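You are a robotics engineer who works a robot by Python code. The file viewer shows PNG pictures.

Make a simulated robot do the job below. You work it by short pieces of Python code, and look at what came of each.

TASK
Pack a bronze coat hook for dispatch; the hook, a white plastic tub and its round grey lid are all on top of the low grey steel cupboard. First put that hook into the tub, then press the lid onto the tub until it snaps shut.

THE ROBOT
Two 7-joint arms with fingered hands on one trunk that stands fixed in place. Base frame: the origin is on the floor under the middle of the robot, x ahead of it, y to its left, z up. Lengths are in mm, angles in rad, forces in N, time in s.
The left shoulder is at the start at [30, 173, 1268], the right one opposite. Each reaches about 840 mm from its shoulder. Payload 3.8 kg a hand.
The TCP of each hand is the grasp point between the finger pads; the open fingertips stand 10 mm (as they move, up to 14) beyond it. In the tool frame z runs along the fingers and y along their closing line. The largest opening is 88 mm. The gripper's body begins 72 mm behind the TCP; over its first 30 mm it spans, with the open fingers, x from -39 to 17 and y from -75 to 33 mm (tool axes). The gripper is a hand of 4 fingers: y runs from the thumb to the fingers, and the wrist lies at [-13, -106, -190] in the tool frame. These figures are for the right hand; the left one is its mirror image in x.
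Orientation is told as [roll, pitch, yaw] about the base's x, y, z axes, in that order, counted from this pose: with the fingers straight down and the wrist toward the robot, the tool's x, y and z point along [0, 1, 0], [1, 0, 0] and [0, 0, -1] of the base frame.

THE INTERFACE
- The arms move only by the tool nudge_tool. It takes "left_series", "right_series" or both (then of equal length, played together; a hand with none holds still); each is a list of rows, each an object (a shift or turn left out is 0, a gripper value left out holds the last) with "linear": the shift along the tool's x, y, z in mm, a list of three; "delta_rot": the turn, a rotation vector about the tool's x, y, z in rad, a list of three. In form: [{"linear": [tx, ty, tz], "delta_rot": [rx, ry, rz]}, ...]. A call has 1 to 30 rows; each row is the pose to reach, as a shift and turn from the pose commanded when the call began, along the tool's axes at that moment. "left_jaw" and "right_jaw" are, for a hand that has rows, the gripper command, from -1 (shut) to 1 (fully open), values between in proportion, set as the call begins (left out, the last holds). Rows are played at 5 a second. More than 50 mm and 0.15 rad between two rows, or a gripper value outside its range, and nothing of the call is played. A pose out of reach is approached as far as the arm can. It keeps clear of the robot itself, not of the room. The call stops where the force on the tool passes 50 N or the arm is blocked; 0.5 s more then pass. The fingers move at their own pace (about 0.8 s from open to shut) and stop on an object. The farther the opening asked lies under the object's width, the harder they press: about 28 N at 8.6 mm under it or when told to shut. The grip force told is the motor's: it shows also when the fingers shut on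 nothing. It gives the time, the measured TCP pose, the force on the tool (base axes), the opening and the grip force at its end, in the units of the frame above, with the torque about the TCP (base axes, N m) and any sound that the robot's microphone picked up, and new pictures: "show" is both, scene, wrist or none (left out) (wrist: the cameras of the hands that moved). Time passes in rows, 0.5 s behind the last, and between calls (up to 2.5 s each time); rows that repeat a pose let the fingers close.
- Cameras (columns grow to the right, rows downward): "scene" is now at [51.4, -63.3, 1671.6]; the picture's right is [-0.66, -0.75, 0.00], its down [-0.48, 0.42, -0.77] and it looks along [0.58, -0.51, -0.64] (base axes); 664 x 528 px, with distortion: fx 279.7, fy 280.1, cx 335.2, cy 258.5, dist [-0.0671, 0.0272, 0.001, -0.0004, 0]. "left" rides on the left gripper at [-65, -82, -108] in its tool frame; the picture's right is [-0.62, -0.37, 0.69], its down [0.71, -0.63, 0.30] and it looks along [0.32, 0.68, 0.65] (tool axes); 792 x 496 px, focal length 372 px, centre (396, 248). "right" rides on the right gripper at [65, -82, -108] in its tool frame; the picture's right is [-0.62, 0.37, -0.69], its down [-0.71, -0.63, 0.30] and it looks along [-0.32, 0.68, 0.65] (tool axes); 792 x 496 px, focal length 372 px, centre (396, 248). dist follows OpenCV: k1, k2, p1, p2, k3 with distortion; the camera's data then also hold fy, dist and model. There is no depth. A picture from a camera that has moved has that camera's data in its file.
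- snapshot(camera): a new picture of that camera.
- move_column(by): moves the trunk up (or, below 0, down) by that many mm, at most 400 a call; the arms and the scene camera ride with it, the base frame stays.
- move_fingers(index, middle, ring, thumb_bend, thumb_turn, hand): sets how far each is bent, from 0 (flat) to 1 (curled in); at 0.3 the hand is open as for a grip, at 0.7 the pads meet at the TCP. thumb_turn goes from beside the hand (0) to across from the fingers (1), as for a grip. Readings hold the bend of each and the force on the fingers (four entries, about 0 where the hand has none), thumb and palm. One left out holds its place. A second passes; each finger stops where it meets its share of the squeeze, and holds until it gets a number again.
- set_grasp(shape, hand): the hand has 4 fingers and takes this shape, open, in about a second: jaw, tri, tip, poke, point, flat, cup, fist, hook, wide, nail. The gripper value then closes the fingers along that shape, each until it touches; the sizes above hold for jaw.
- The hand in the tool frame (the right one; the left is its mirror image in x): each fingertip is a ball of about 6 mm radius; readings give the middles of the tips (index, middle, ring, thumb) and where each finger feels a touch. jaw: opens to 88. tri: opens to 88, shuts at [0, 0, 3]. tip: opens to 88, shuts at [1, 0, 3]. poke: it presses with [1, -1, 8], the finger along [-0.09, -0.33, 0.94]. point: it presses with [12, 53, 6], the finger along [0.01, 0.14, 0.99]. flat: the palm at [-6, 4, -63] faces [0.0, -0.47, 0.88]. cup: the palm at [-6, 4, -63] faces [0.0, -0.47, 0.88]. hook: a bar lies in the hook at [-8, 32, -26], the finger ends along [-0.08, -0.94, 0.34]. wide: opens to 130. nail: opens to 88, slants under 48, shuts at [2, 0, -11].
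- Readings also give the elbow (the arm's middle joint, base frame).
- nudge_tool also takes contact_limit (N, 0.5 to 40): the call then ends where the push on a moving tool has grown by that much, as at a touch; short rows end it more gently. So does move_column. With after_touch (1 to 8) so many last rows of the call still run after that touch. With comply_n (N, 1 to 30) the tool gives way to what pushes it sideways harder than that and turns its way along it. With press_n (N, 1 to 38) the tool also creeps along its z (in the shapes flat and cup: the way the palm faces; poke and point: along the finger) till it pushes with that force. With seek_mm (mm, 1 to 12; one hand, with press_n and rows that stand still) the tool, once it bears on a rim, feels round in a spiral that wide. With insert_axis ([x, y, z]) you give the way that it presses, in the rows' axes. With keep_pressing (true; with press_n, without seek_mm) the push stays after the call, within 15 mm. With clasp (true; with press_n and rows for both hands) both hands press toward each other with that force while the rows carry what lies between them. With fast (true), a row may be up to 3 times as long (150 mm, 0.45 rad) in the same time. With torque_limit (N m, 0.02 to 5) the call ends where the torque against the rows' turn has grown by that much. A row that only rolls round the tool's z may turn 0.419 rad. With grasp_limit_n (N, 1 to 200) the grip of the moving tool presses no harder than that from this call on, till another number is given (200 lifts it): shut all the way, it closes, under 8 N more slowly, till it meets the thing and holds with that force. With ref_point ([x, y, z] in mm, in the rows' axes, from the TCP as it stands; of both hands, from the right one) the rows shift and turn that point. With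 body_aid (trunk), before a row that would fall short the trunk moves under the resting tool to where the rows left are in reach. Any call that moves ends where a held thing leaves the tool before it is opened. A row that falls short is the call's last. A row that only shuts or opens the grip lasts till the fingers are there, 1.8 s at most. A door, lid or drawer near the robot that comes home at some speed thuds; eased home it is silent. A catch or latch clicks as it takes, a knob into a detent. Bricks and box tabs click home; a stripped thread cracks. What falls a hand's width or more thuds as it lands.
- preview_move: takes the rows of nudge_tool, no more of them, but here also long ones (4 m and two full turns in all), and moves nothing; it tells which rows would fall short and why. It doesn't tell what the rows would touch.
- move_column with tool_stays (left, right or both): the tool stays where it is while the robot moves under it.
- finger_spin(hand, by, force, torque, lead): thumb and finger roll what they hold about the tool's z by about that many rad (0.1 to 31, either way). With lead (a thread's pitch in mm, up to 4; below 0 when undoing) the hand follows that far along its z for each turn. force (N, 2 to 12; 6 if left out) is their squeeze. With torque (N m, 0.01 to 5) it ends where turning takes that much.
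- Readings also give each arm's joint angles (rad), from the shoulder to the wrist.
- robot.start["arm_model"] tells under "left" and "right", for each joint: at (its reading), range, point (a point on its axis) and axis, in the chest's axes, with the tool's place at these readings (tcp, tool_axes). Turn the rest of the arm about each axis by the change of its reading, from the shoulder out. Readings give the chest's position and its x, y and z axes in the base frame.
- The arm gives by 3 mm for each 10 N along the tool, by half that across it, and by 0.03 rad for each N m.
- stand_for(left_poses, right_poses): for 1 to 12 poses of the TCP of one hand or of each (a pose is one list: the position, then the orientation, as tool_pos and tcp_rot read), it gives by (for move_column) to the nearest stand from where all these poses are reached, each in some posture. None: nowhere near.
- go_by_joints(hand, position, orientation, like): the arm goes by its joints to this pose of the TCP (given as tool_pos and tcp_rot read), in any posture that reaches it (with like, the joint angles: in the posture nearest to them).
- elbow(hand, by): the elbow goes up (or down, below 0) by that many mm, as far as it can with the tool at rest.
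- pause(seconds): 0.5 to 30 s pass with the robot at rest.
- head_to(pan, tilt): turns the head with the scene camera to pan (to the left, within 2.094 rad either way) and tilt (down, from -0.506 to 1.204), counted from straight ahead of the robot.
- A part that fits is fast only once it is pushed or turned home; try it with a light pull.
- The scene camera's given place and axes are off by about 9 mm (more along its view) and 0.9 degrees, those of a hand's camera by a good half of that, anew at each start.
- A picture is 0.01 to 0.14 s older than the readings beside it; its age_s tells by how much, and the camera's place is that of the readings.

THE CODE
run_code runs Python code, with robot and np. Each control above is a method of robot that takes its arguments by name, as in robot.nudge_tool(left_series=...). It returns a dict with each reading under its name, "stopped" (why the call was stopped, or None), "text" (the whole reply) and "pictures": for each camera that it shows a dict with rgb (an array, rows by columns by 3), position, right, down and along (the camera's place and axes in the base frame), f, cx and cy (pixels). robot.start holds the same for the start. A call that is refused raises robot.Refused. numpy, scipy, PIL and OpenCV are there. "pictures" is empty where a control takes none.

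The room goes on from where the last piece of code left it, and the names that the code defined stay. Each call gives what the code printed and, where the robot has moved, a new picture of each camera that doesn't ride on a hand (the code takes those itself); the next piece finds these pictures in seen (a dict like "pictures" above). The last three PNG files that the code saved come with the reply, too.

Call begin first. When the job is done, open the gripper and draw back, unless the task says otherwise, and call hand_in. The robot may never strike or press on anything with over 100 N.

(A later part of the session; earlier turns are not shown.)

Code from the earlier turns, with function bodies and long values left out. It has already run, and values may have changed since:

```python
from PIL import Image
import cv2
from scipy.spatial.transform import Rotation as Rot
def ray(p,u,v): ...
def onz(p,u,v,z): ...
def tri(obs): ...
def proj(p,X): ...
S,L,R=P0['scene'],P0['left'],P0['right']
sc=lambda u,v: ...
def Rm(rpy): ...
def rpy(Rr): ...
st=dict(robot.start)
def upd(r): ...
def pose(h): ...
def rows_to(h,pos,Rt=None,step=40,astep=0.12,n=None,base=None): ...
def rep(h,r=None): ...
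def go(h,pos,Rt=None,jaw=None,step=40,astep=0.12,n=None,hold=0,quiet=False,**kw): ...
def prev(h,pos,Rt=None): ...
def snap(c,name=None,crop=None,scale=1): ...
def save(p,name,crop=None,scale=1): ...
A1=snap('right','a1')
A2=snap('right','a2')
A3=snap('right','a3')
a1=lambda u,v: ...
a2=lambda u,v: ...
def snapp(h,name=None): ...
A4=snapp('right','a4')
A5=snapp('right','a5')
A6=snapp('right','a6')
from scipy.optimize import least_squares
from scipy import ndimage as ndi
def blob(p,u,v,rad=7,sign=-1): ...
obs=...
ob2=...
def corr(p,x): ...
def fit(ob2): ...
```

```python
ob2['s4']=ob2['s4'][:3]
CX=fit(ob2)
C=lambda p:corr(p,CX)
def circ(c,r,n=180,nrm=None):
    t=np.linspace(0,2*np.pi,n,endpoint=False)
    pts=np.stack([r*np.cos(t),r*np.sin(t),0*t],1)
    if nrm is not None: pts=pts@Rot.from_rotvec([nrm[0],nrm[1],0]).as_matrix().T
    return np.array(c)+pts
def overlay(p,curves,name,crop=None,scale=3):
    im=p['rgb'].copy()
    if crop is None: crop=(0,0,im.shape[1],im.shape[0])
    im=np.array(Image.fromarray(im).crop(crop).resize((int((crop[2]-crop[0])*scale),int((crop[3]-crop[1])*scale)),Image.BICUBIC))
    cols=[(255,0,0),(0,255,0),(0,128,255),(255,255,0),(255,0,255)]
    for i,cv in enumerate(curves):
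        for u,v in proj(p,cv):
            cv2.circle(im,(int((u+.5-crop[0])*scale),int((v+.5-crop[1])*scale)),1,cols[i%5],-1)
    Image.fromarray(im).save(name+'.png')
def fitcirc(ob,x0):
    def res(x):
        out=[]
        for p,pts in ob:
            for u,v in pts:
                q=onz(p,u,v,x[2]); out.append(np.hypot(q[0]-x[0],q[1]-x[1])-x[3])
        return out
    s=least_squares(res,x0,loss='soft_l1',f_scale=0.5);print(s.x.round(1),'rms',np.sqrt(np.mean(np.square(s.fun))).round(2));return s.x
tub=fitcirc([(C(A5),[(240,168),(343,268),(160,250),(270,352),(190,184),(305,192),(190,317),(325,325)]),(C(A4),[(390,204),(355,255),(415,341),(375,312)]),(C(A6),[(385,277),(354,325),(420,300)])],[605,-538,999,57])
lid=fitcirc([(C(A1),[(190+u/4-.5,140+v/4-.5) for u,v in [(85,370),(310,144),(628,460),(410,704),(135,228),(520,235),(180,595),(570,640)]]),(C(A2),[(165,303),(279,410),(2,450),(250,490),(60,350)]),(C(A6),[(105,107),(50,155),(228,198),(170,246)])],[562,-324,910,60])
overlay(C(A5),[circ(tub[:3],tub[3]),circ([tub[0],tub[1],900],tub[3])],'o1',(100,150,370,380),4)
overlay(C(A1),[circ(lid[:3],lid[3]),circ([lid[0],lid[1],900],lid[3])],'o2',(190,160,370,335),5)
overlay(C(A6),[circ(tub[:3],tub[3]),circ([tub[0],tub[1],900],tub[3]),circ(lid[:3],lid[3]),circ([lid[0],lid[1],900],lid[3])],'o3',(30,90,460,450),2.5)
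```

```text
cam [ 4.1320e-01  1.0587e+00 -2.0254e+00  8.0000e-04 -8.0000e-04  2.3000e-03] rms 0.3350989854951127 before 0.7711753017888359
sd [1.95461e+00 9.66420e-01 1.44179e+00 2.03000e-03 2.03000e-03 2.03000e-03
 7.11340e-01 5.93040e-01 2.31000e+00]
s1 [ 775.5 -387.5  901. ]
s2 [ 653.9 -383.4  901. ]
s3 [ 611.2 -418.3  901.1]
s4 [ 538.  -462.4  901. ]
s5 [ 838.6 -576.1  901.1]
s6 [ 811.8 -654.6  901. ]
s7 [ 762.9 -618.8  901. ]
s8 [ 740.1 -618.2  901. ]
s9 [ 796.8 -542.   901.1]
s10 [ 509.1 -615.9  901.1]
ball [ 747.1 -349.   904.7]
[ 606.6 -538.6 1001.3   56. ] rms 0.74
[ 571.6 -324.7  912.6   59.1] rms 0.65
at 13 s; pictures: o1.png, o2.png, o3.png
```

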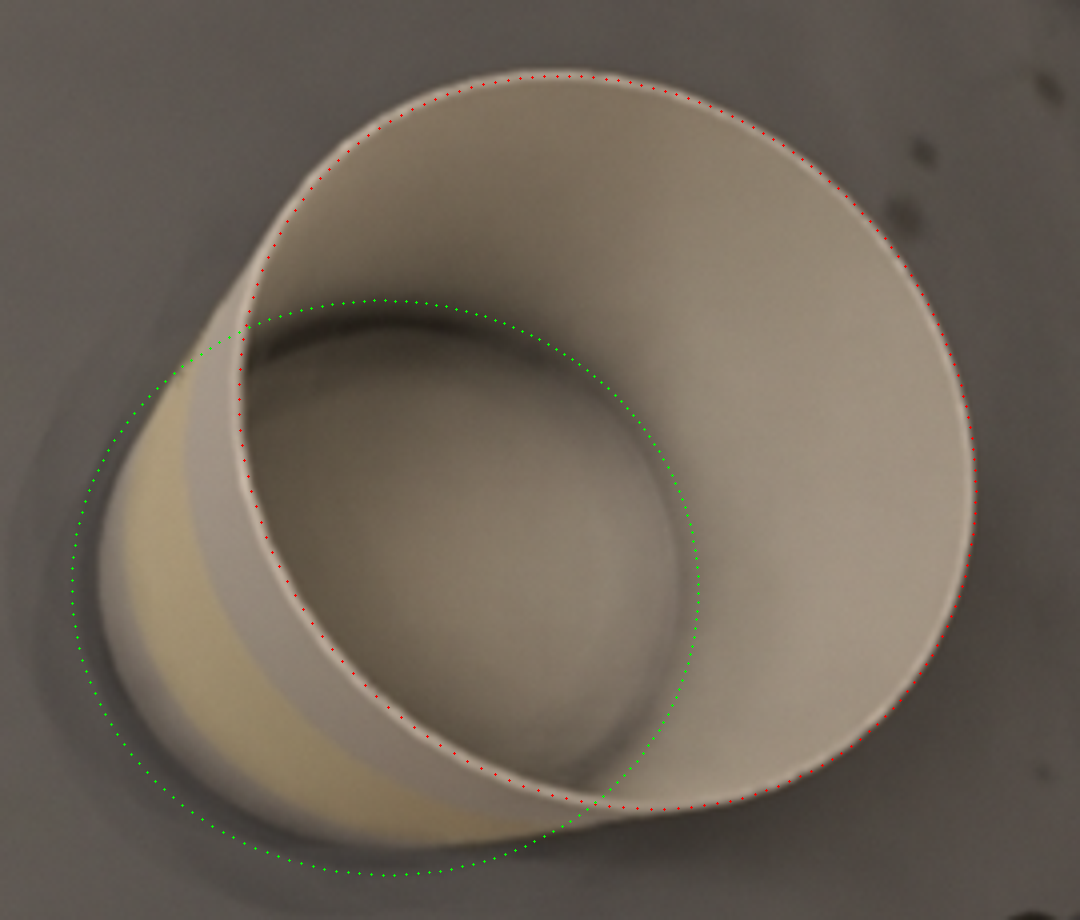

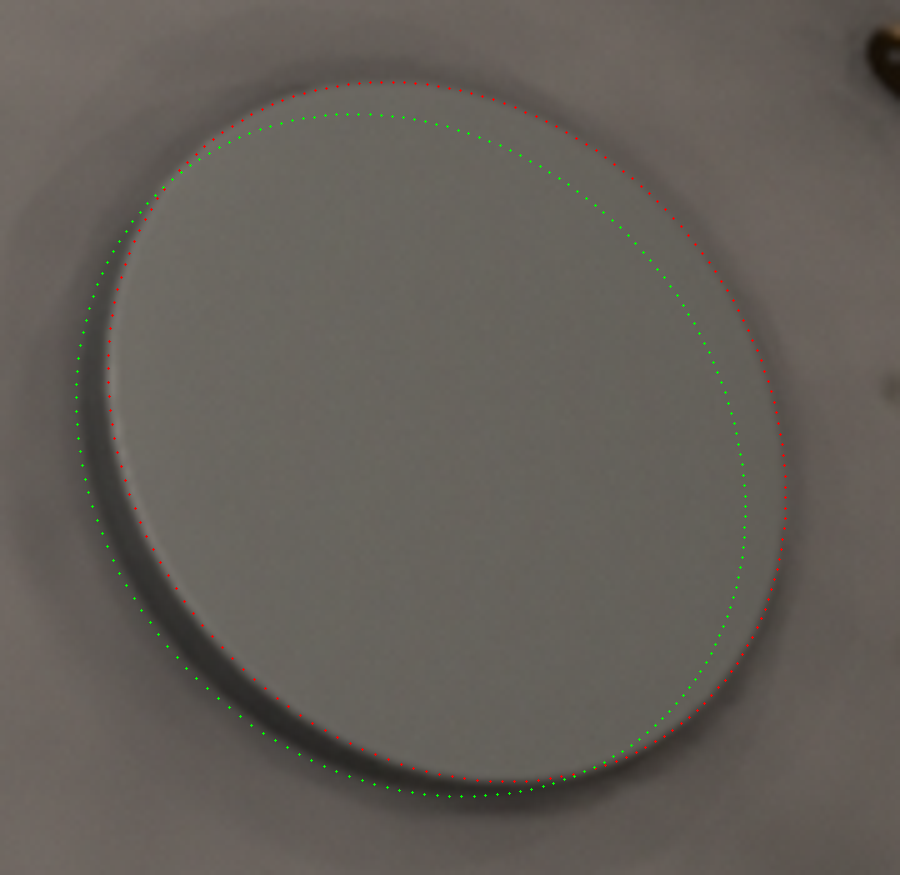

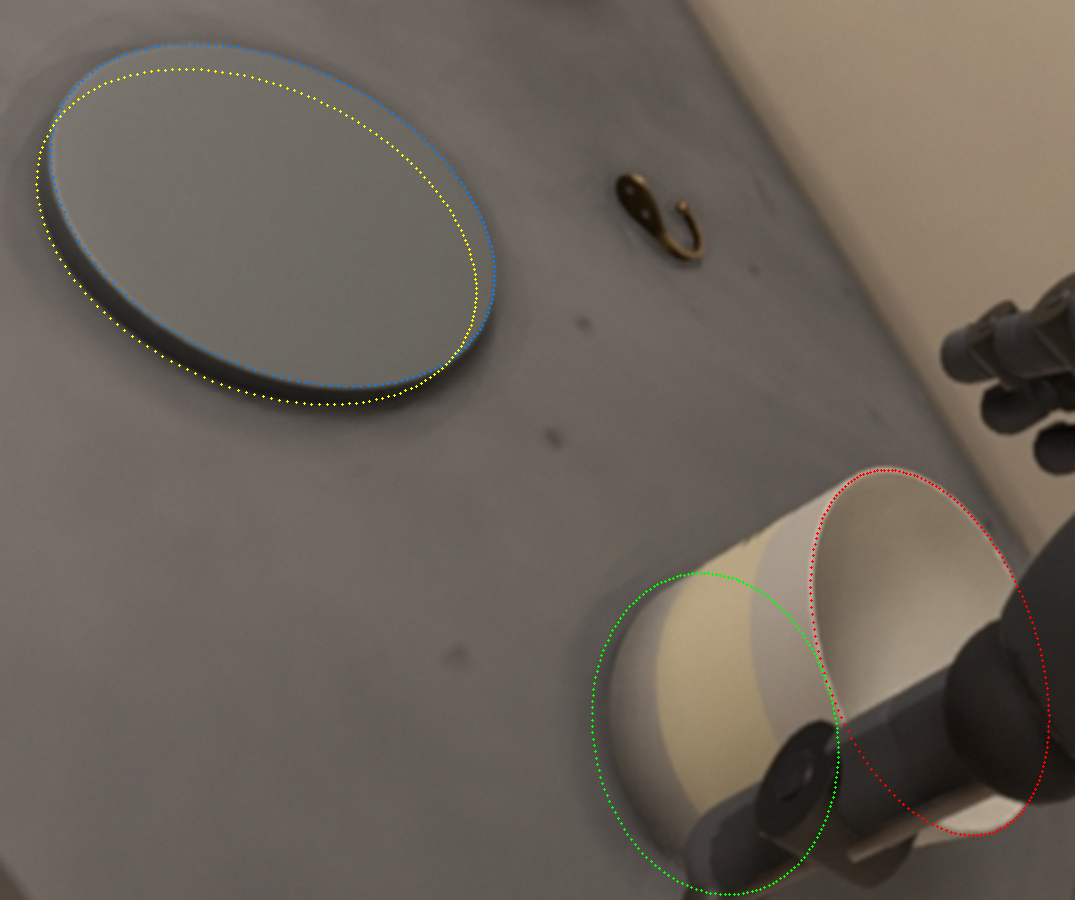

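```python
def rect(p,c,half,z,res=0.15):
    n=int(2*half/res); ii,jj=np.mgrid[0:n,0:n]
    X=np.stack([c[0]+half-ii*res,c[1]+half-jj*res,np.full(ii.shape,z)],-1).reshape(-1,3)
    uv=proj(p,X).reshape(n,n,2).astype(np.float32)
    im=cv2.remap(p['rgb'],uv[...,0],uv[...,1],cv2.INTER_CUBIC)
    im=np.clip(im.astype(float)*1.7,0,255).astype(np.uint8)
    for x in range(int(np.ceil((c[0]-half)/10))*10,int(c[0]+half),10):
        i=int((c[0]+half-x)/res);cv2.line(im,(0,i),(n,i),(0,200,255),1);cv2.putText(im,str(x),(2,i-2),0,0.4,(255,255,255))
    for y in range(int(np.ceil((c[1]-half)/10))*10,int(c[1]+half),10):
        j=int((c[1]+half-y)/res);cv2.line(im,(j,0),(j,n),(0,200,255),1);cv2.putText(im,str(y),(j+2,12),0,0.4,(255,255,255))
    return im
save(np.hstack([rect(C(p),(728,-350),35,907) for p in (A3,A4,A6)]),'h')
r=upd(robot.set_grasp(shape='tip',hand='right'));print(r['text'])
for j in [0,-0.5,-0.7,-1]:
    r=upd(robot.nudge_tool(right_series=[{}]*4,right_jaw=j));print(j,st['right_width'],st['right_fingertips'],st['right_grasp_force'])
snap('right','tip')
```

```text
clock: 13.7
left_tool_pos: [427.6, -38.8, 1135.0]
left_tcp_rot: [-0.001, -0.001, -0.001]
left_contact_force: [0.1, 0.6, -0.5]
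left_moment: [0.01, 0.02, -0.01]
left_width: 87.5
left_grasp_force: 0.1
left_shape: jaw
left_bend: [0.3, 0.3, 0.3, 0.3, 0.97]
left_finger forces: [0.0, 0.1, 0.1, 0.0, 0.1, 0.0]
left_fingertips: [[-5.0, 48.8, 0.9], [9.4, 50.3, 3.3], [23.1, 49.8, 0.0], [0.3, -50.2, 1.0]]
left_joint angles: [-0.785, 0.363, -0.086, 1.983, -1.019, 0.742, 1.356]
left_elbow: [135.4, 175.8, 1445.1]
right_tool_pos: [499.8, -481.4, 1080.6]
right_tcp_rot: [0.002, -0.206, 0.294]
right_contact_force: [-0.5, 0.0, -0.9]
right_moment: [0.01, -0.02, -0.01]
right_width: 88.3
right_grasp_force: 0.0
right_shape: tip
right_bend: [0.3, 0.92, 0.92, 0.33, 0.97]
right_finger forces: [0.0, 0.1, 0.0, 0.0, 0.1, 0.0]
right_fingertips: [[1.5, 48.7, 1.9], [-7.7, -2.7, -37.4], [-21.6, -6.7, -42.0], [0.9, -50.2, 1.0]]
right_joint angles: [0.948, 0.415, 0.298, 1.489, 0.586, 0.679, -1.51]
right_elbow: [129.4, -388.0, 1361.8]
trunk travel left (down, up): [-145.0, 445.0]
chest position: [1.0, -0.0, 1138.1]
chest axes: [[1.0, 0.0, -0.0002], [0.0, 1.0, 0.0002], [0.0002, -0.0002, 1.0]]
head pan, tilt: [-0.726, 0.691]
0 42.6 [[0.9, 27.0, 3.0], [-6.5, -3.0, -40.6], [-21.0, -5.2, -46.2], [0.5, -28.8, 1.6]] 0.1
-0.5 23.8 [[1.2, 16.6, 2.7], [-8.3, -2.8, -38.9], [-21.0, -5.2, -46.2], [0.0, -17.4, 1.5]] 0.0
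-0.7 15.5 [[0.3, 13.3, 3.2], [-8.3, -2.8, -38.9], [-21.0, -5.2, -46.2], [0.3, -13.3, 1.7]] 0.2
-1 1.1 [[6.4, -19.9, -9.6], [-6.8, 1.1, -43.9], [-20.8, -5.8, -51.2], [-1.7, 12.6, -6.4]] 28.4
at 21 s; pictures: scene, h.png, tip.png
```

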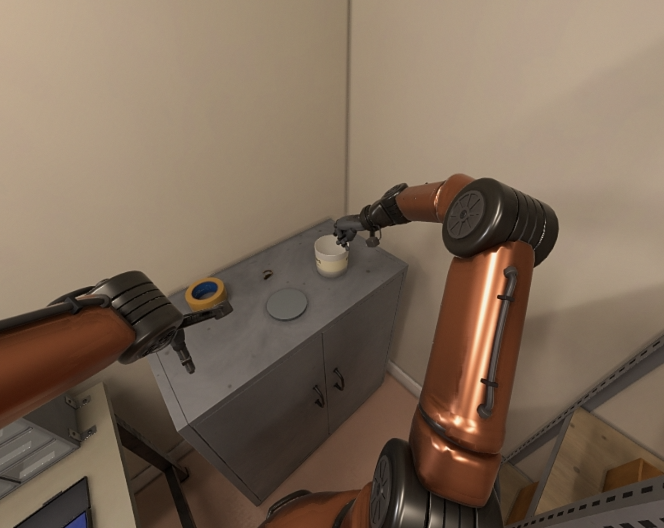

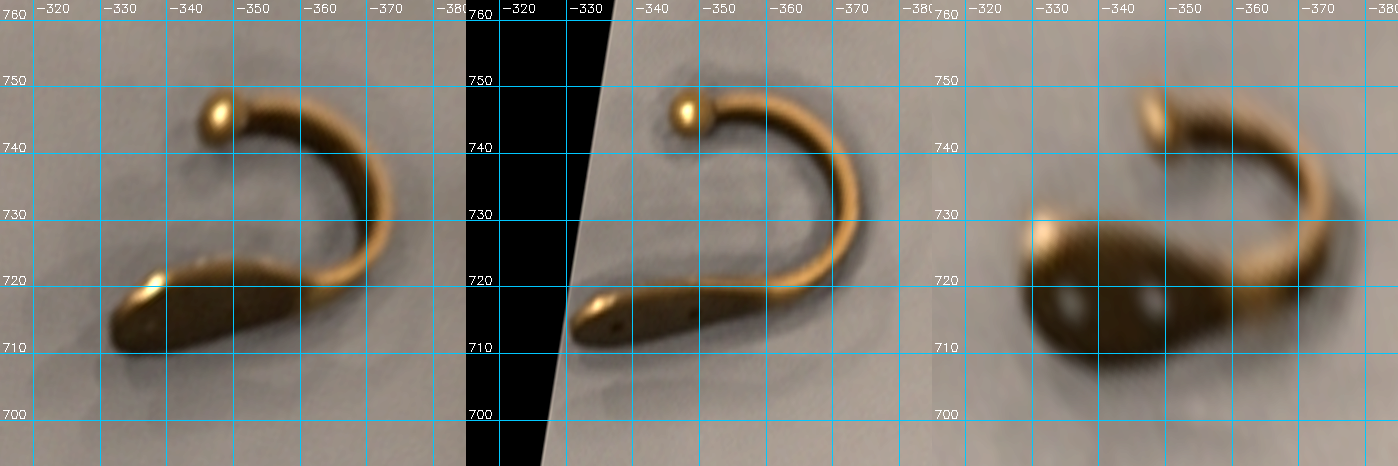

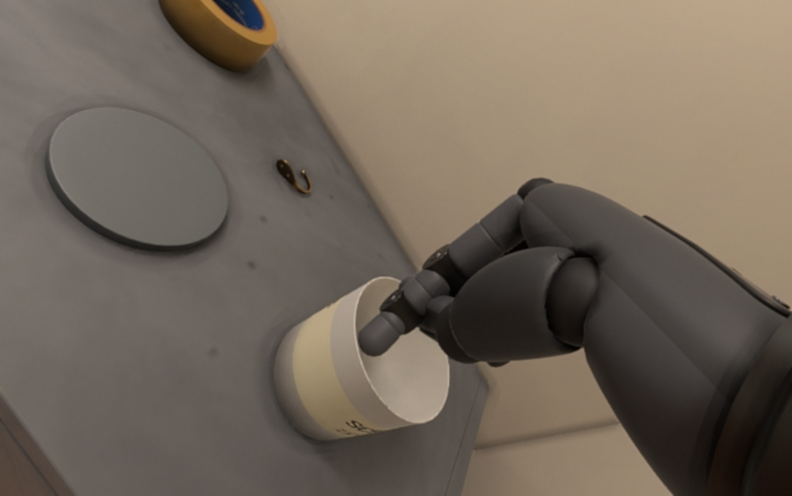

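```python
r=upd(robot.nudge_tool(right_series=[{}]*5,right_jaw=0));print(st['right_width'],st['right_fingertips'],st['right_grasp_force'])
go('right',[560,-380,1100],Rm([0,0,0.1]),jaw=-0.65)
upd(robot.move_column(by=-80)); rep('right');rep('left')
prev('right',[716,-345,950],Rm([0,0,0.17]))
prev('right',[716,-345,910],Rm([0,0,0.17]))
print(st['right_width'],st['right_fingertips'])
```

```text
42.9 [[-0.2, 28.3, 3.5], [-8.2, -3.1, -40.2], [-21.0, -6.3, -45.5], [-1.0, -28.4, 2.3]] 0.0
right pos [563.3, -377.9, 1101.6] rot [-0.003, -0.006, 0.1] F [0.2, 0.4, 1.0] M [0.01, 0.01, 0.02] w 12.2 g 0.0 ff [0.0, 0.1, 0.0, 0.0, 0.0, 0.0] stopped None
right pos [561.8, -378.4, 1021.7] rot [-0.002, -0.006, 0.1] F [0.1, -0.5, 0.1] M [0.0, -0.02, -0.03] w 16.0 g 0.0 ff [0.0, 0.0, 0.0, 0.0, 0.0, 0.0] stopped None
left pos [427.1, -39.7, 1055.8] rot [-0.001, -0.001, -0.001] F [-0.4, -0.6, 0.4] M [-0.01, 0.0, -0.02] w 87.5 g 0.1 ff [0.0, 0.1, 0.0, 0.0, 0.0, 0.1] stopped None
every row is in reach
right fingertips at the last pose, as now bent (base frame): [[728.0, -343.0, 946.0], [714.0, -354.0, 988.0], [714.0, -367.0, 996.0], [702.0, -348.0, 947.0]]
every row is in reach
right fingertips at the last pose, as now bent (base frame): [[728.0, -343.0, 906.0], [714.0, -354.0, 948.0], [713.0, -367.0, 956.0], [702.0, -348.0, 907.0]]
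16.0 [[-0.4, 12.9, 3.1], [-8.4, -3.1, -38.6], [-20.8, -5.7, -47.1], [-0.2, -14.2, 2.6]]
at 25 s; pictures: scene
```

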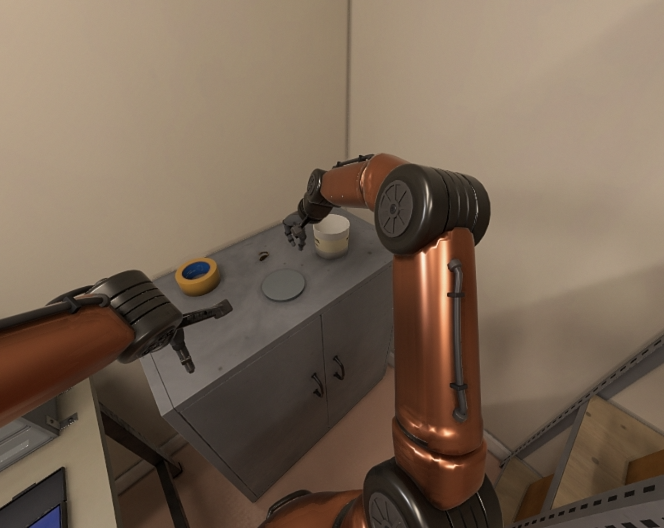

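```python
def goto(h,pos,Rt=None,jaw=None,tol=0.6,**kw):
    if Rt is None: Rt=pose(h)[1]
    r=go(h,pos,Rt,jaw,hold=2,quiet=True,**kw)
    for i in range(2):
        p,Rc=pose(h)
        if r['stopped'] or (np.linalg.norm(p-pos)<tol and Rot.from_matrix(Rc.T@Rt).magnitude()<0.004): break
        r=go(h,pos,Rt,hold=2,quiet=True,**kw)
    rep(h);return r
def tips(h):
    p,Rc=pose(h);return (p+np.array(st[h+'_fingertips'])@Rc.T).round(1)
go('right',[716,-345,990],Rm([0,0,0.17]))
goto('right',[716.5,-345,935],Rm([0,0,0.17]))
print(tips('right'))
B1=snapp('right','b1')
T=tips('right')
overlay(C(B1),[circ(T[0],6,40),circ(T[3],6,40),circ([T[0][0],T[0][1],908],6,40),circ([T[3][0],T[3][1],908],6,40)],'b1c',(260,220,460,400),5)
```

```text
right pos [708.6, -347.1, 988.9] rot [-0.001, 0.006, 0.167] F [0.3, 0.1, -0.4] M [-0.01, 0.0, 0.0] w 16.0 g 0.0 ff [0.0, 0.0, 0.0, 0.1, 0.0, 0.0] stopped None
right pos [716.2, -345.7, 932.6] rot [-0.002, 0.008, 0.176] F [0.1, -0.3, -0.1] M [-0.02, -0.03, -0.02] w 16.0 g 0.0 ff [0.0, 0.0, 0.1, 0.1, 0.0, 0.0] stopped None
[[ 728.9 -343.8  929.4]
 [ 714.9 -354.4  971.2]
 [ 714.6 -367.   979.8]
 [ 702.2 -348.4  930.1]]
at 29 s; pictures: scene, b1.png, b1c.png
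```

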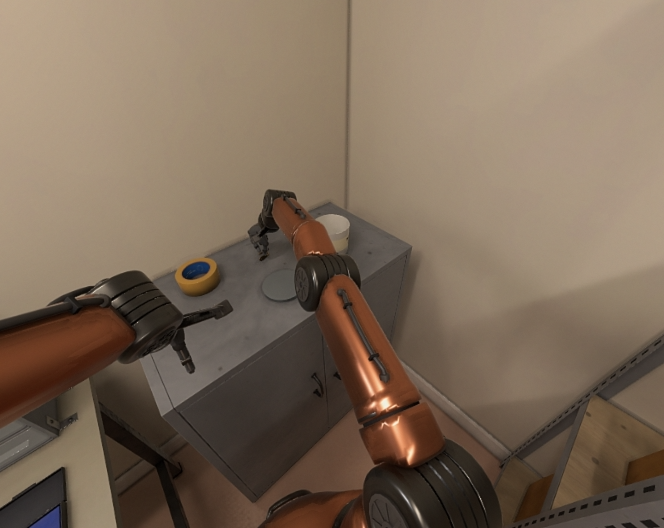

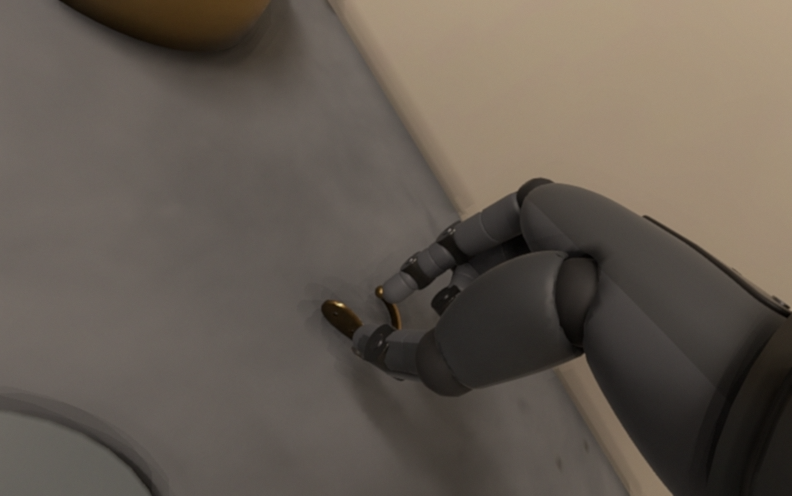

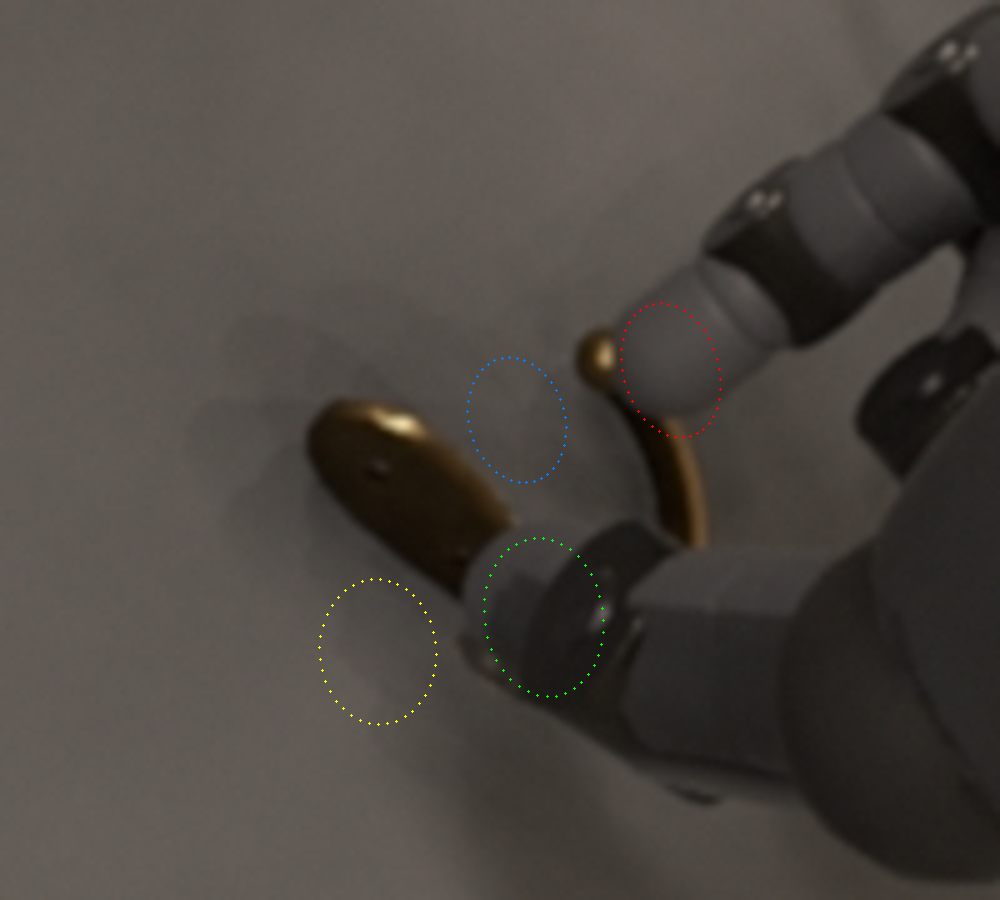

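```python
p,Rc=pose('right')
r=go('right',[p[0],p[1],907],None,step=3,contact_limit=3)
print(r['text'][-300:]);print(tips('right'))
B2=snapp('right');save(B2,'b2c',(260,220,460,400),5)
```

```text
right pos [715.5, -346.2, 910.2] rot [-0.003, 0.005, 0.176] F [0.7, -1.9, 2.0] M [0.0, -0.06, -0.01] w 16.4 g 0.1 ff [2.3, 0.1, 0.1, 0.0, 0.0, 0.0] stopped None
3, -0.604]
right_elbow: [332.8, -289.5, 1114.4]
right joints allow a turn about the tool's z of: [1.047, 0.0]
trunk travel left (down, up): [-65.0, 525.0]
chest position: [0.0, -0.4, 1058.6]
chest axes: [[1.0, 0.0, 0.0001], [0.0, 1.0, 0.0001], [-0.0001, -0.0001, 1.0]]
head pan, tilt: [-0.726, 0.691]
[[ 728.3 -344.3  907. ]
 [ 714.1 -354.9  948.8]
 [ 713.7 -367.5  957.4]
 [ 701.5 -348.9  907.7]]
at 31 s; pictures: scene, b2c.png
```

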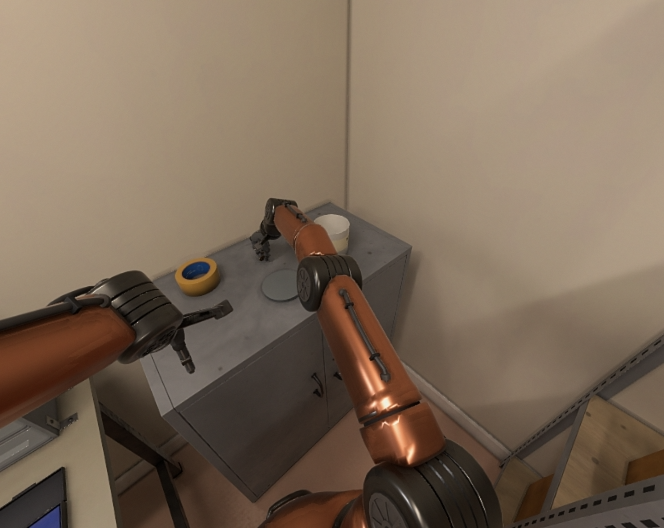

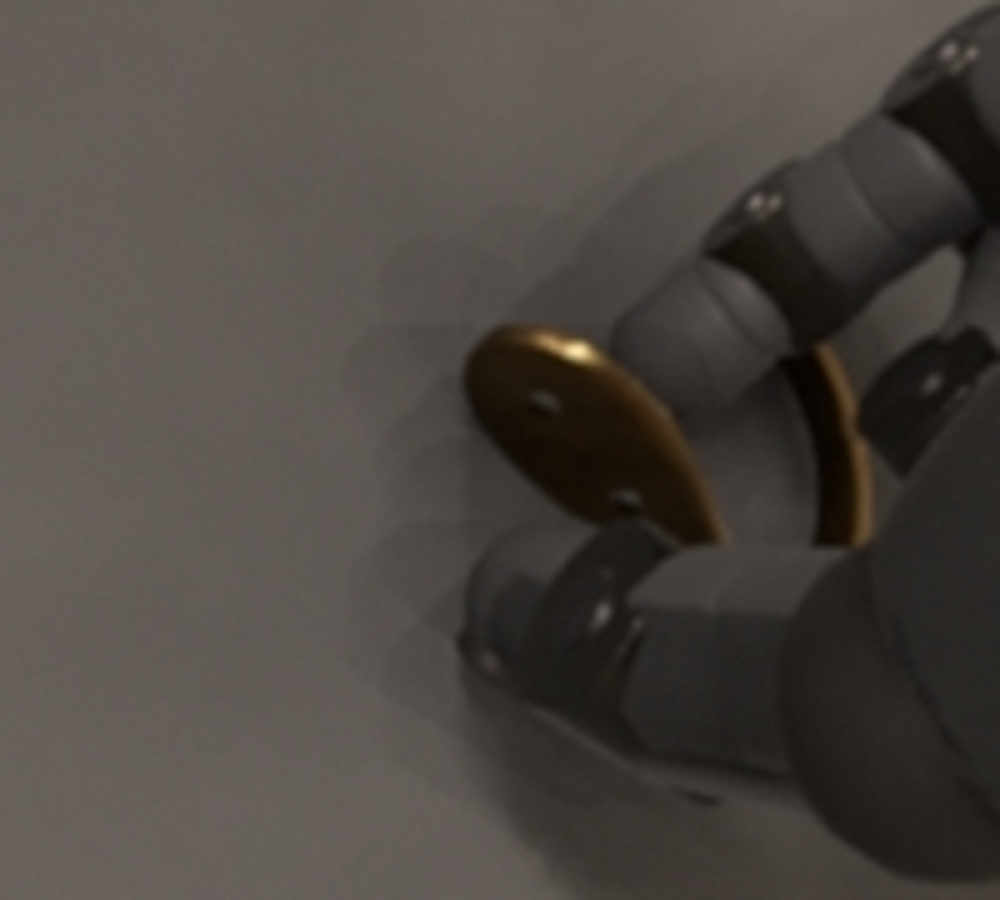

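```python
def nud(h,d,n=1,hold=0,jaw=None,rv=None,quiet=False,**kw):
    # shift d in base axes from the commanded pose
    Rc=pose(h)[1];dd=Rc.T@np.array(d,float);rr=Rc.T@np.array(rv if rv is not None else [0,0,0],float)
    rows=[{'linear':[float(x) for x in dd*(i+1)/n],'delta_rot':[float(x) for x in rr*(i+1)/n]} for i in range(n)]
    rows+=[rows[-1]]*hold
    a={h+'_series':rows}
    if jaw is not None:a[h+'_jaw']=jaw
    r=upd(robot.nudge_tool(**a,**kw))
    if not quiet: rep(h)
    return r
nud('right',[0.5,0.5,1.8],hold=1)
nud('right',[0,0,0],hold=6,jaw=-1,grasp_limit_n=7)
print(st['right_fingertips'])
B2=snapp('right');save(B2,'b2c',(260,220,460,400),5)
```

```text
right pos [716.2, -344.6, 910.4] rot [-0.001, 0.007, 0.176] F [-0.9, 0.1, 2.2] M [-0.01, -0.01, 0.0] w 14.9 g 0.0 ff [1.7, 0.0, 0.1, 0.1, 0.0, 0.1] stopped None
right pos [716.1, -345.0, 910.1] rot [-0.001, 0.006, 0.176] F [-0.4, -0.6, 1.0] M [-0.02, 0.0, -0.01] w 0.0 g 6.7 ff [6.5, 0.0, 0.0, 0.0, 7.1, 0.0] stopped None
[[1.8, 3.4, 2.9], [-6.5, -3.3, -48.0], [-20.9, -4.9, -55.1], [-0.1, -6.5, 2.3]]
at 34 s; pictures: scene, b2c.png
```

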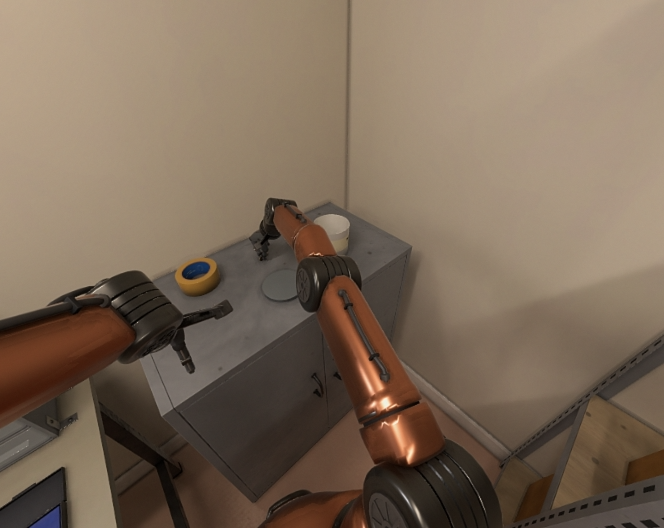

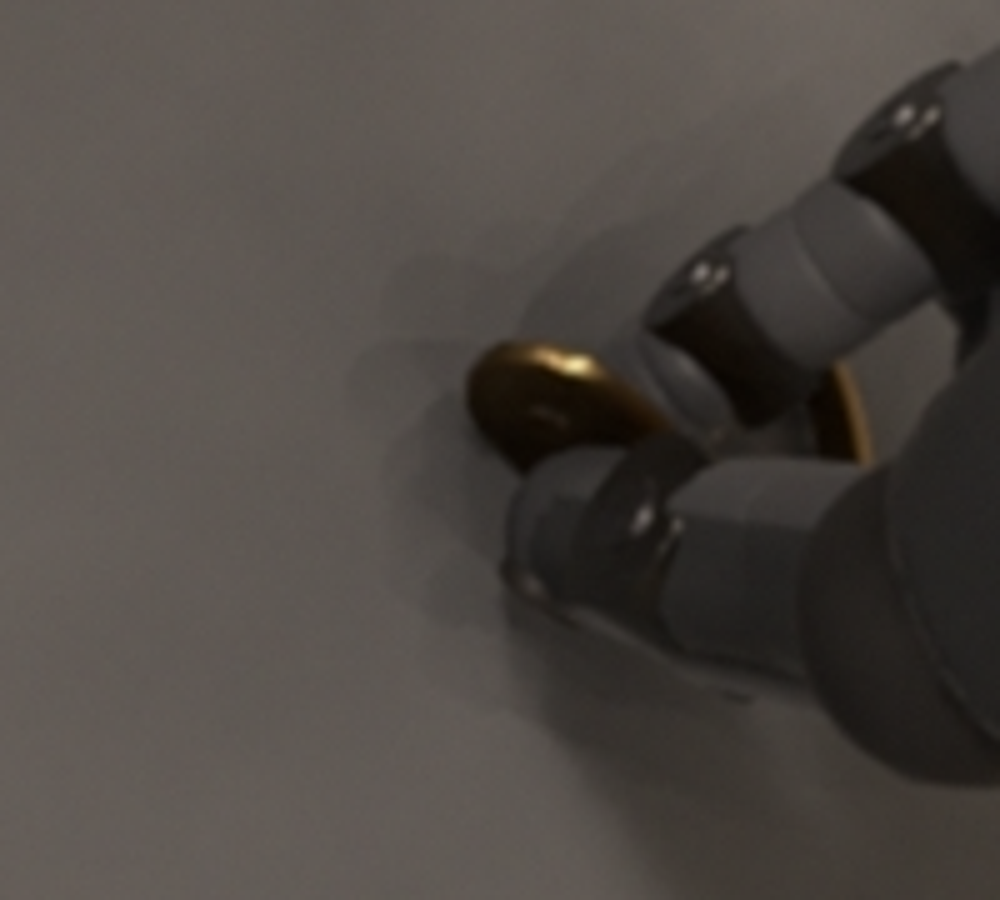

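```python
nud('right',[0,0,40],n=7,hold=1)
print(st['right_fingertips'])
B3=snapp('right','b3');save(B3,'b3c',(260,220,460,400),5)
```

```text
right pos [715.8, -345.9, 949.4] rot [-0.001, 0.006, 0.176] F [-0.3, -0.1, -0.7] M [0.01, 0.0, 0.0] w 0.0 g 6.8 ff [6.2, 0.1, 0.0, 0.0, 6.2, 0.0] stopped None
[[1.8, 3.4, 2.9], [-7.0, -1.5, -50.4], [-20.5, -3.6, -55.1], [-0.1, -6.5, 2.3]]
at 36 s; pictures: scene, b3.png, b3c.png
```

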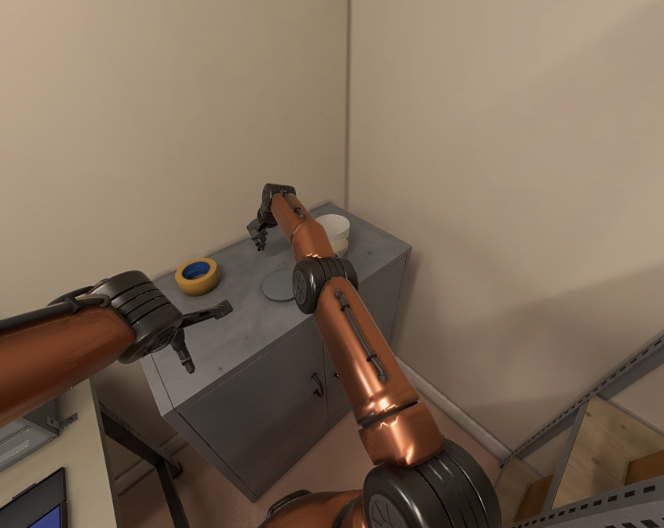

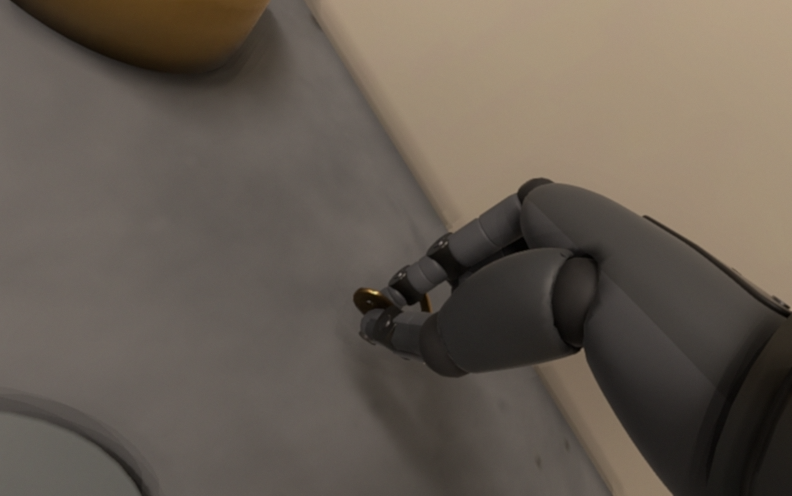

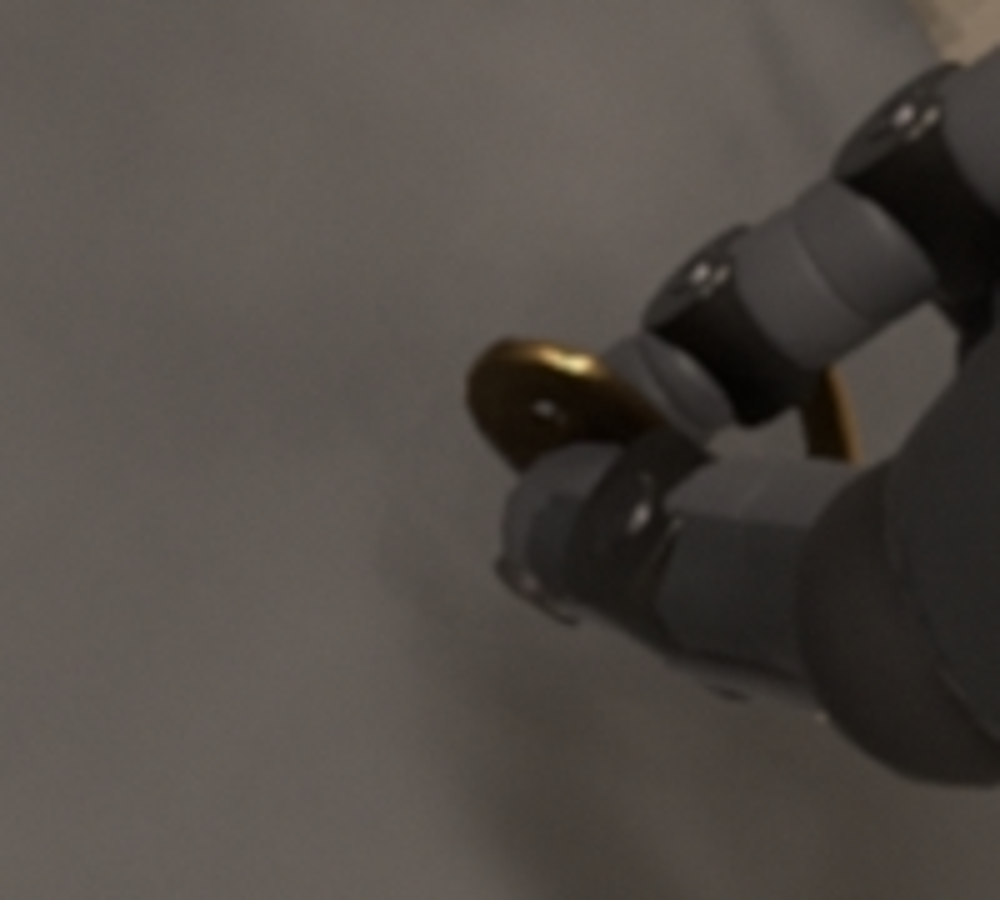

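```python
go('right',[690,-360,1040],Rm([0,0,0.05]),step=20)
Rt=Rm([0,0.05,-0.55])
tc=np.array([606.6,-538.6,0])
pt=tc-Rt@np.array([-9,-9,0]);pt[2]=1040
prev('right',pt,Rt)
go('right',pt,Rt,step=20,astep=0.06,hold=2)
print(pt)
prev('right',[pt[0],pt[1],915],Rt)
B4=snapp('right','b4')
LL=snap('left','l')
```

```text
right pos [688.8, -358.4, 1040.8] rot [0.003, 0.002, 0.051] F [0.0, 0.3, -0.5] M [0.02, 0.01, -0.02] w 0.0 g 7.3 ff [6.1, 0.0, 0.0, 0.1, 6.0, 0.1] stopped None
every row is in reach
right fingertips at the last pose, as now bent (base frame): [[623.0, -536.0, 1036.0], [616.0, -542.0, 1090.0], [607.0, -553.0, 1095.0], [614.0, -532.0, 1038.0]]
right pos [617.9, -536.0, 1039.2] rot [-0.002, 0.05, -0.553] F [0.1, -0.1, 0.1] M [0.01, 0.0, -0.04] w 0.0 g 7.1 ff [5.9, 0.0, 0.0, 0.0, 5.8, 0.1] stopped None
[ 618.96731686 -535.62558536 1040.        ]
every row is in reach
right fingertips at the last pose, as now bent (base frame): [[625.0, -536.0, 912.0], [617.0, -542.0, 966.0], [608.0, -553.0, 971.0], [615.0, -531.0, 914.0]]
at 41 s; pictures: scene, b4.png, l.png
```

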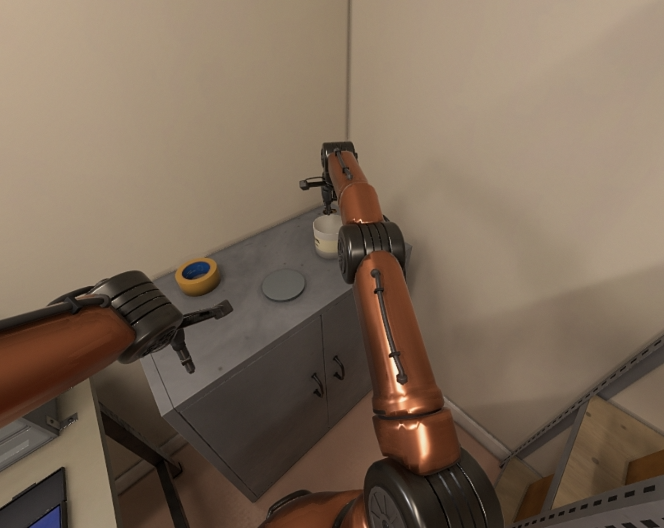

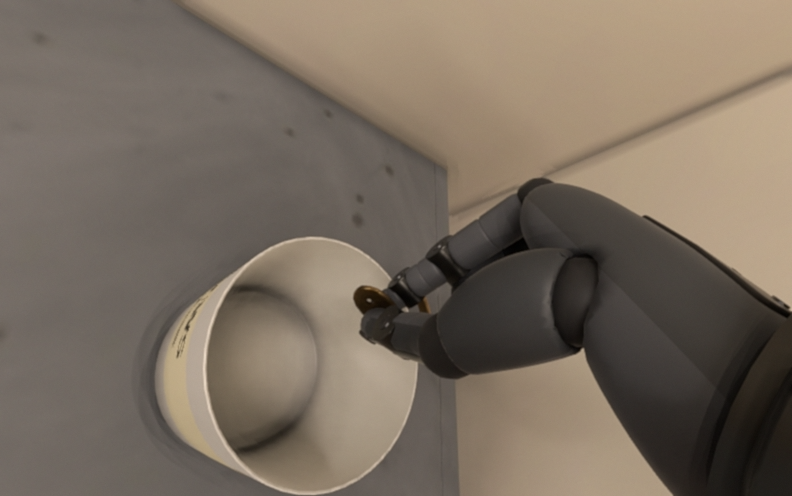

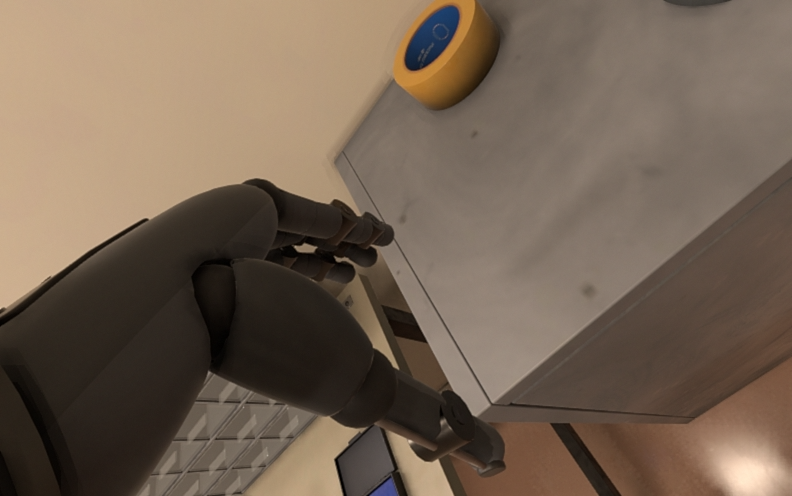

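```python
def camof(h,pos,Rt):
    s=-1 if h=='left' else 1
    rt=np.array([-0.62,0.37*s,-0.69*s]);dn=np.array([-0.71*s,-0.63,0.30]);al=np.array([-0.32*s,0.68,0.65])
    return dict(position=np.array(pos)+Rt@np.array([65*s,-82,-108.]),right=Rt@rt,down=Rt@dn,along=Rt@al,f=372.3,cx=396,cy=248)
for pos,e in [([500,-200,1010],[0,-0.4,-1.1]),([500,-200,1010],[-0.4,-0.3,-0.8]),([520,-180,1000],[-0.5,-0.3,-0.9]),([540,-190,1000],[-0.3,-0.4,-1.1])]:
    cm=camof('left',pos,Rm(e));print(pos,e,cm['position'].round(),proj(cm,[[607,-539,1001],[607,-539,901],[572,-325,905]]).round())
    prev('left',pos,Rm(e))
```

```text
[500, -200, 1010] [0, -0.4, -1.1] [ 389. -125. 1078.] [[414. 102.]
 [475. 153.]
 [481. 272.]]
every row is in reach
left fingertips at the last pose, as now bent (base frame): [[517.0, -244.0, 1027.0], [530.0, -238.0, 1026.0], [542.0, -231.0, 1029.0], [480.0, -160.0, 989.0]]
[500, -200, 1010] [-0.4, -0.3, -0.8] [ 407. -130. 1105.] [[455.  78.]
 [488. 152.]
 [456. 273.]]
every row is in reach
left fingertips at the last pose, as now bent (base frame): [[529.0, -238.0, 1024.0], [540.0, -231.0, 1018.0], [551.0, -222.0, 1015.0], [467.0, -167.0, 994.0]]
[520, -180, 1000] [-0.5, -0.3, -0.9] [ 444.  -93. 1096.] [[439.  87.]
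 [466. 161.]
 [451. 264.]]
every row is in reach
left fingertips at the last pose, as now bent (base frame): [[545.0, -220.0, 1014.0], [556.0, -215.0, 1007.0], [568.0, -208.0, 1003.0], [490.0, -144.0, 984.0]]
[540, -190, 1000] [-0.3, -0.4, -1.1] [ 457.  -94. 1081.] [[420. 110.]
 [463. 176.]
 [475. 275.]]
every row is in reach
left fingertips at the last pose, as now bent (base frame): [[556.0, -233.0, 1018.0], [569.0, -230.0, 1014.0], [582.0, -224.0, 1012.0], [519.0, -150.0, 979.0]]
at 41 s; pictures: scene
```

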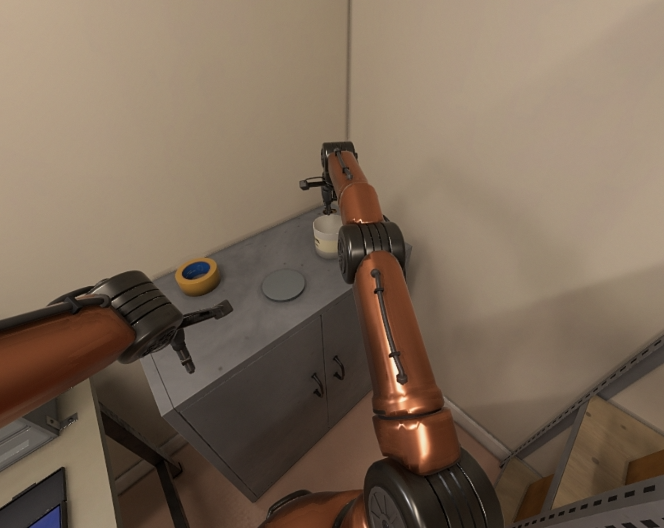

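```python
prev('left',[550,-270,1010],Rm([-0.2,-0.5,-1.1]))
go('left',[550,-270,1010],Rm([-0.2,-0.5,-1.1]),step=25,astep=0.08,hold=2)
L1=snapp('left','l1')
save(L1,'l1c',(280,0,600,260),3.5)
```

```text
every row is in reach
left fingertips at the last pose, as now bent (base frame): [[565.0, -312.0, 1032.0], [579.0, -308.0, 1029.0], [591.0, -301.0, 1029.0], [530.0, -232.0, 984.0]]
left pos [552.7, -271.3, 1008.9] rot [-0.2, -0.493, -1.099] F [-0.8, 0.1, -0.4] M [0.01, 0.0, 0.01] w 87.5 g 0.0 ff [0.0, 0.0, 0.1, 0.0, 0.0, 0.1] stopped None
at 44 s; pictures: scene, l1.png, l1c.png
```

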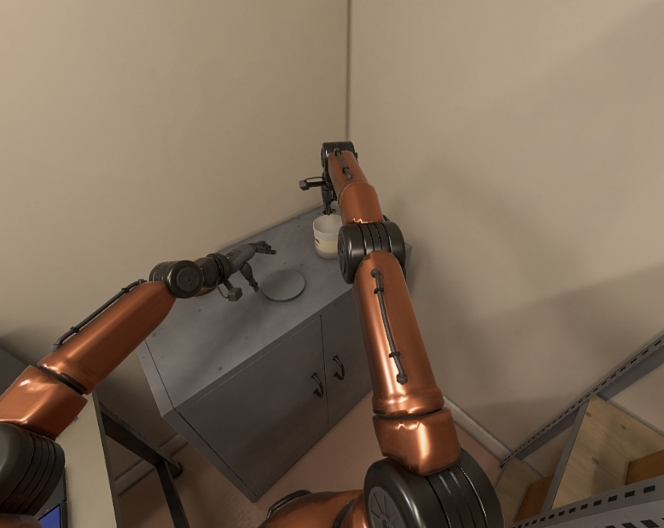

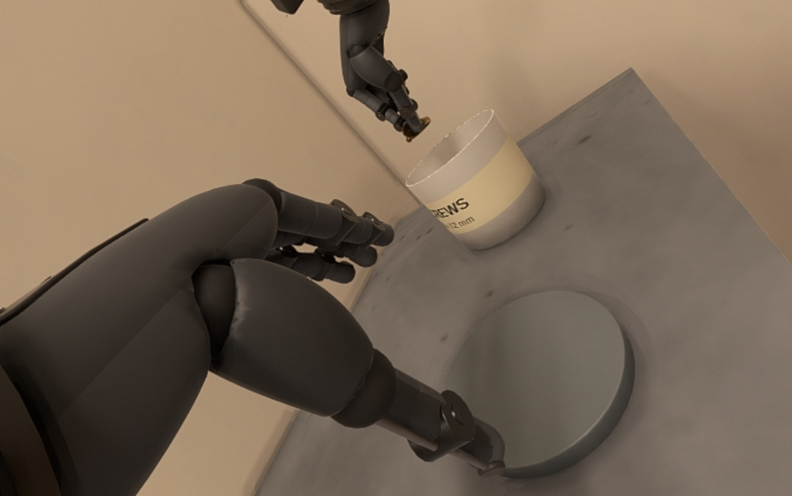

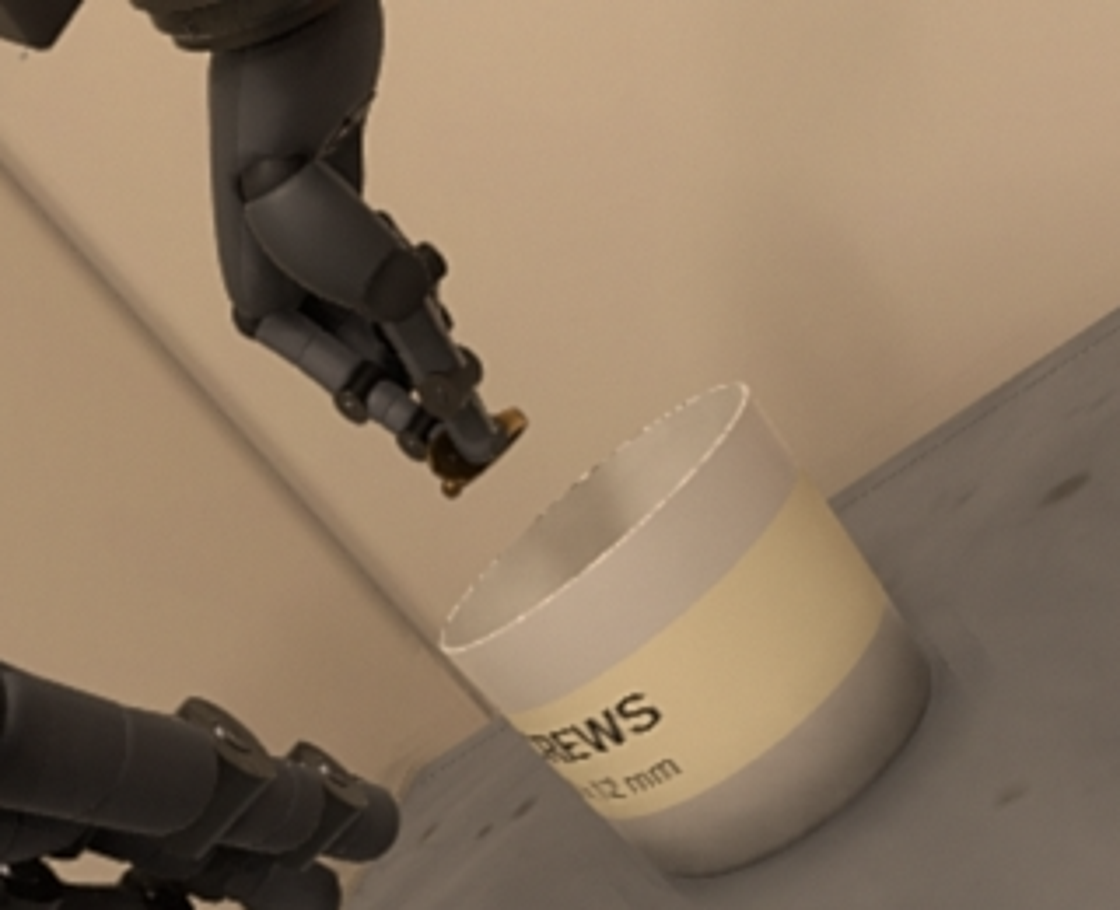

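```python
nud('right',[-2,1,-94],n=12,hold=1,contact_limit=3)
B5=snapp('right','b5');L2=snapp('left');save(L2,'l1c',(280,0,600,260),3.5)
```

```text
right pos [617.5, -534.8, 944.8] rot [-0.004, 0.05, -0.551] F [-0.3, 0.5, -0.3] M [0.01, 0.0, 0.01] w 0.0 g 7.1 ff [6.3, 0.0, 0.1, 0.0, 6.2, 0.1] stopped None
at 48 s; pictures: scene, b5.png, l1c.png
```

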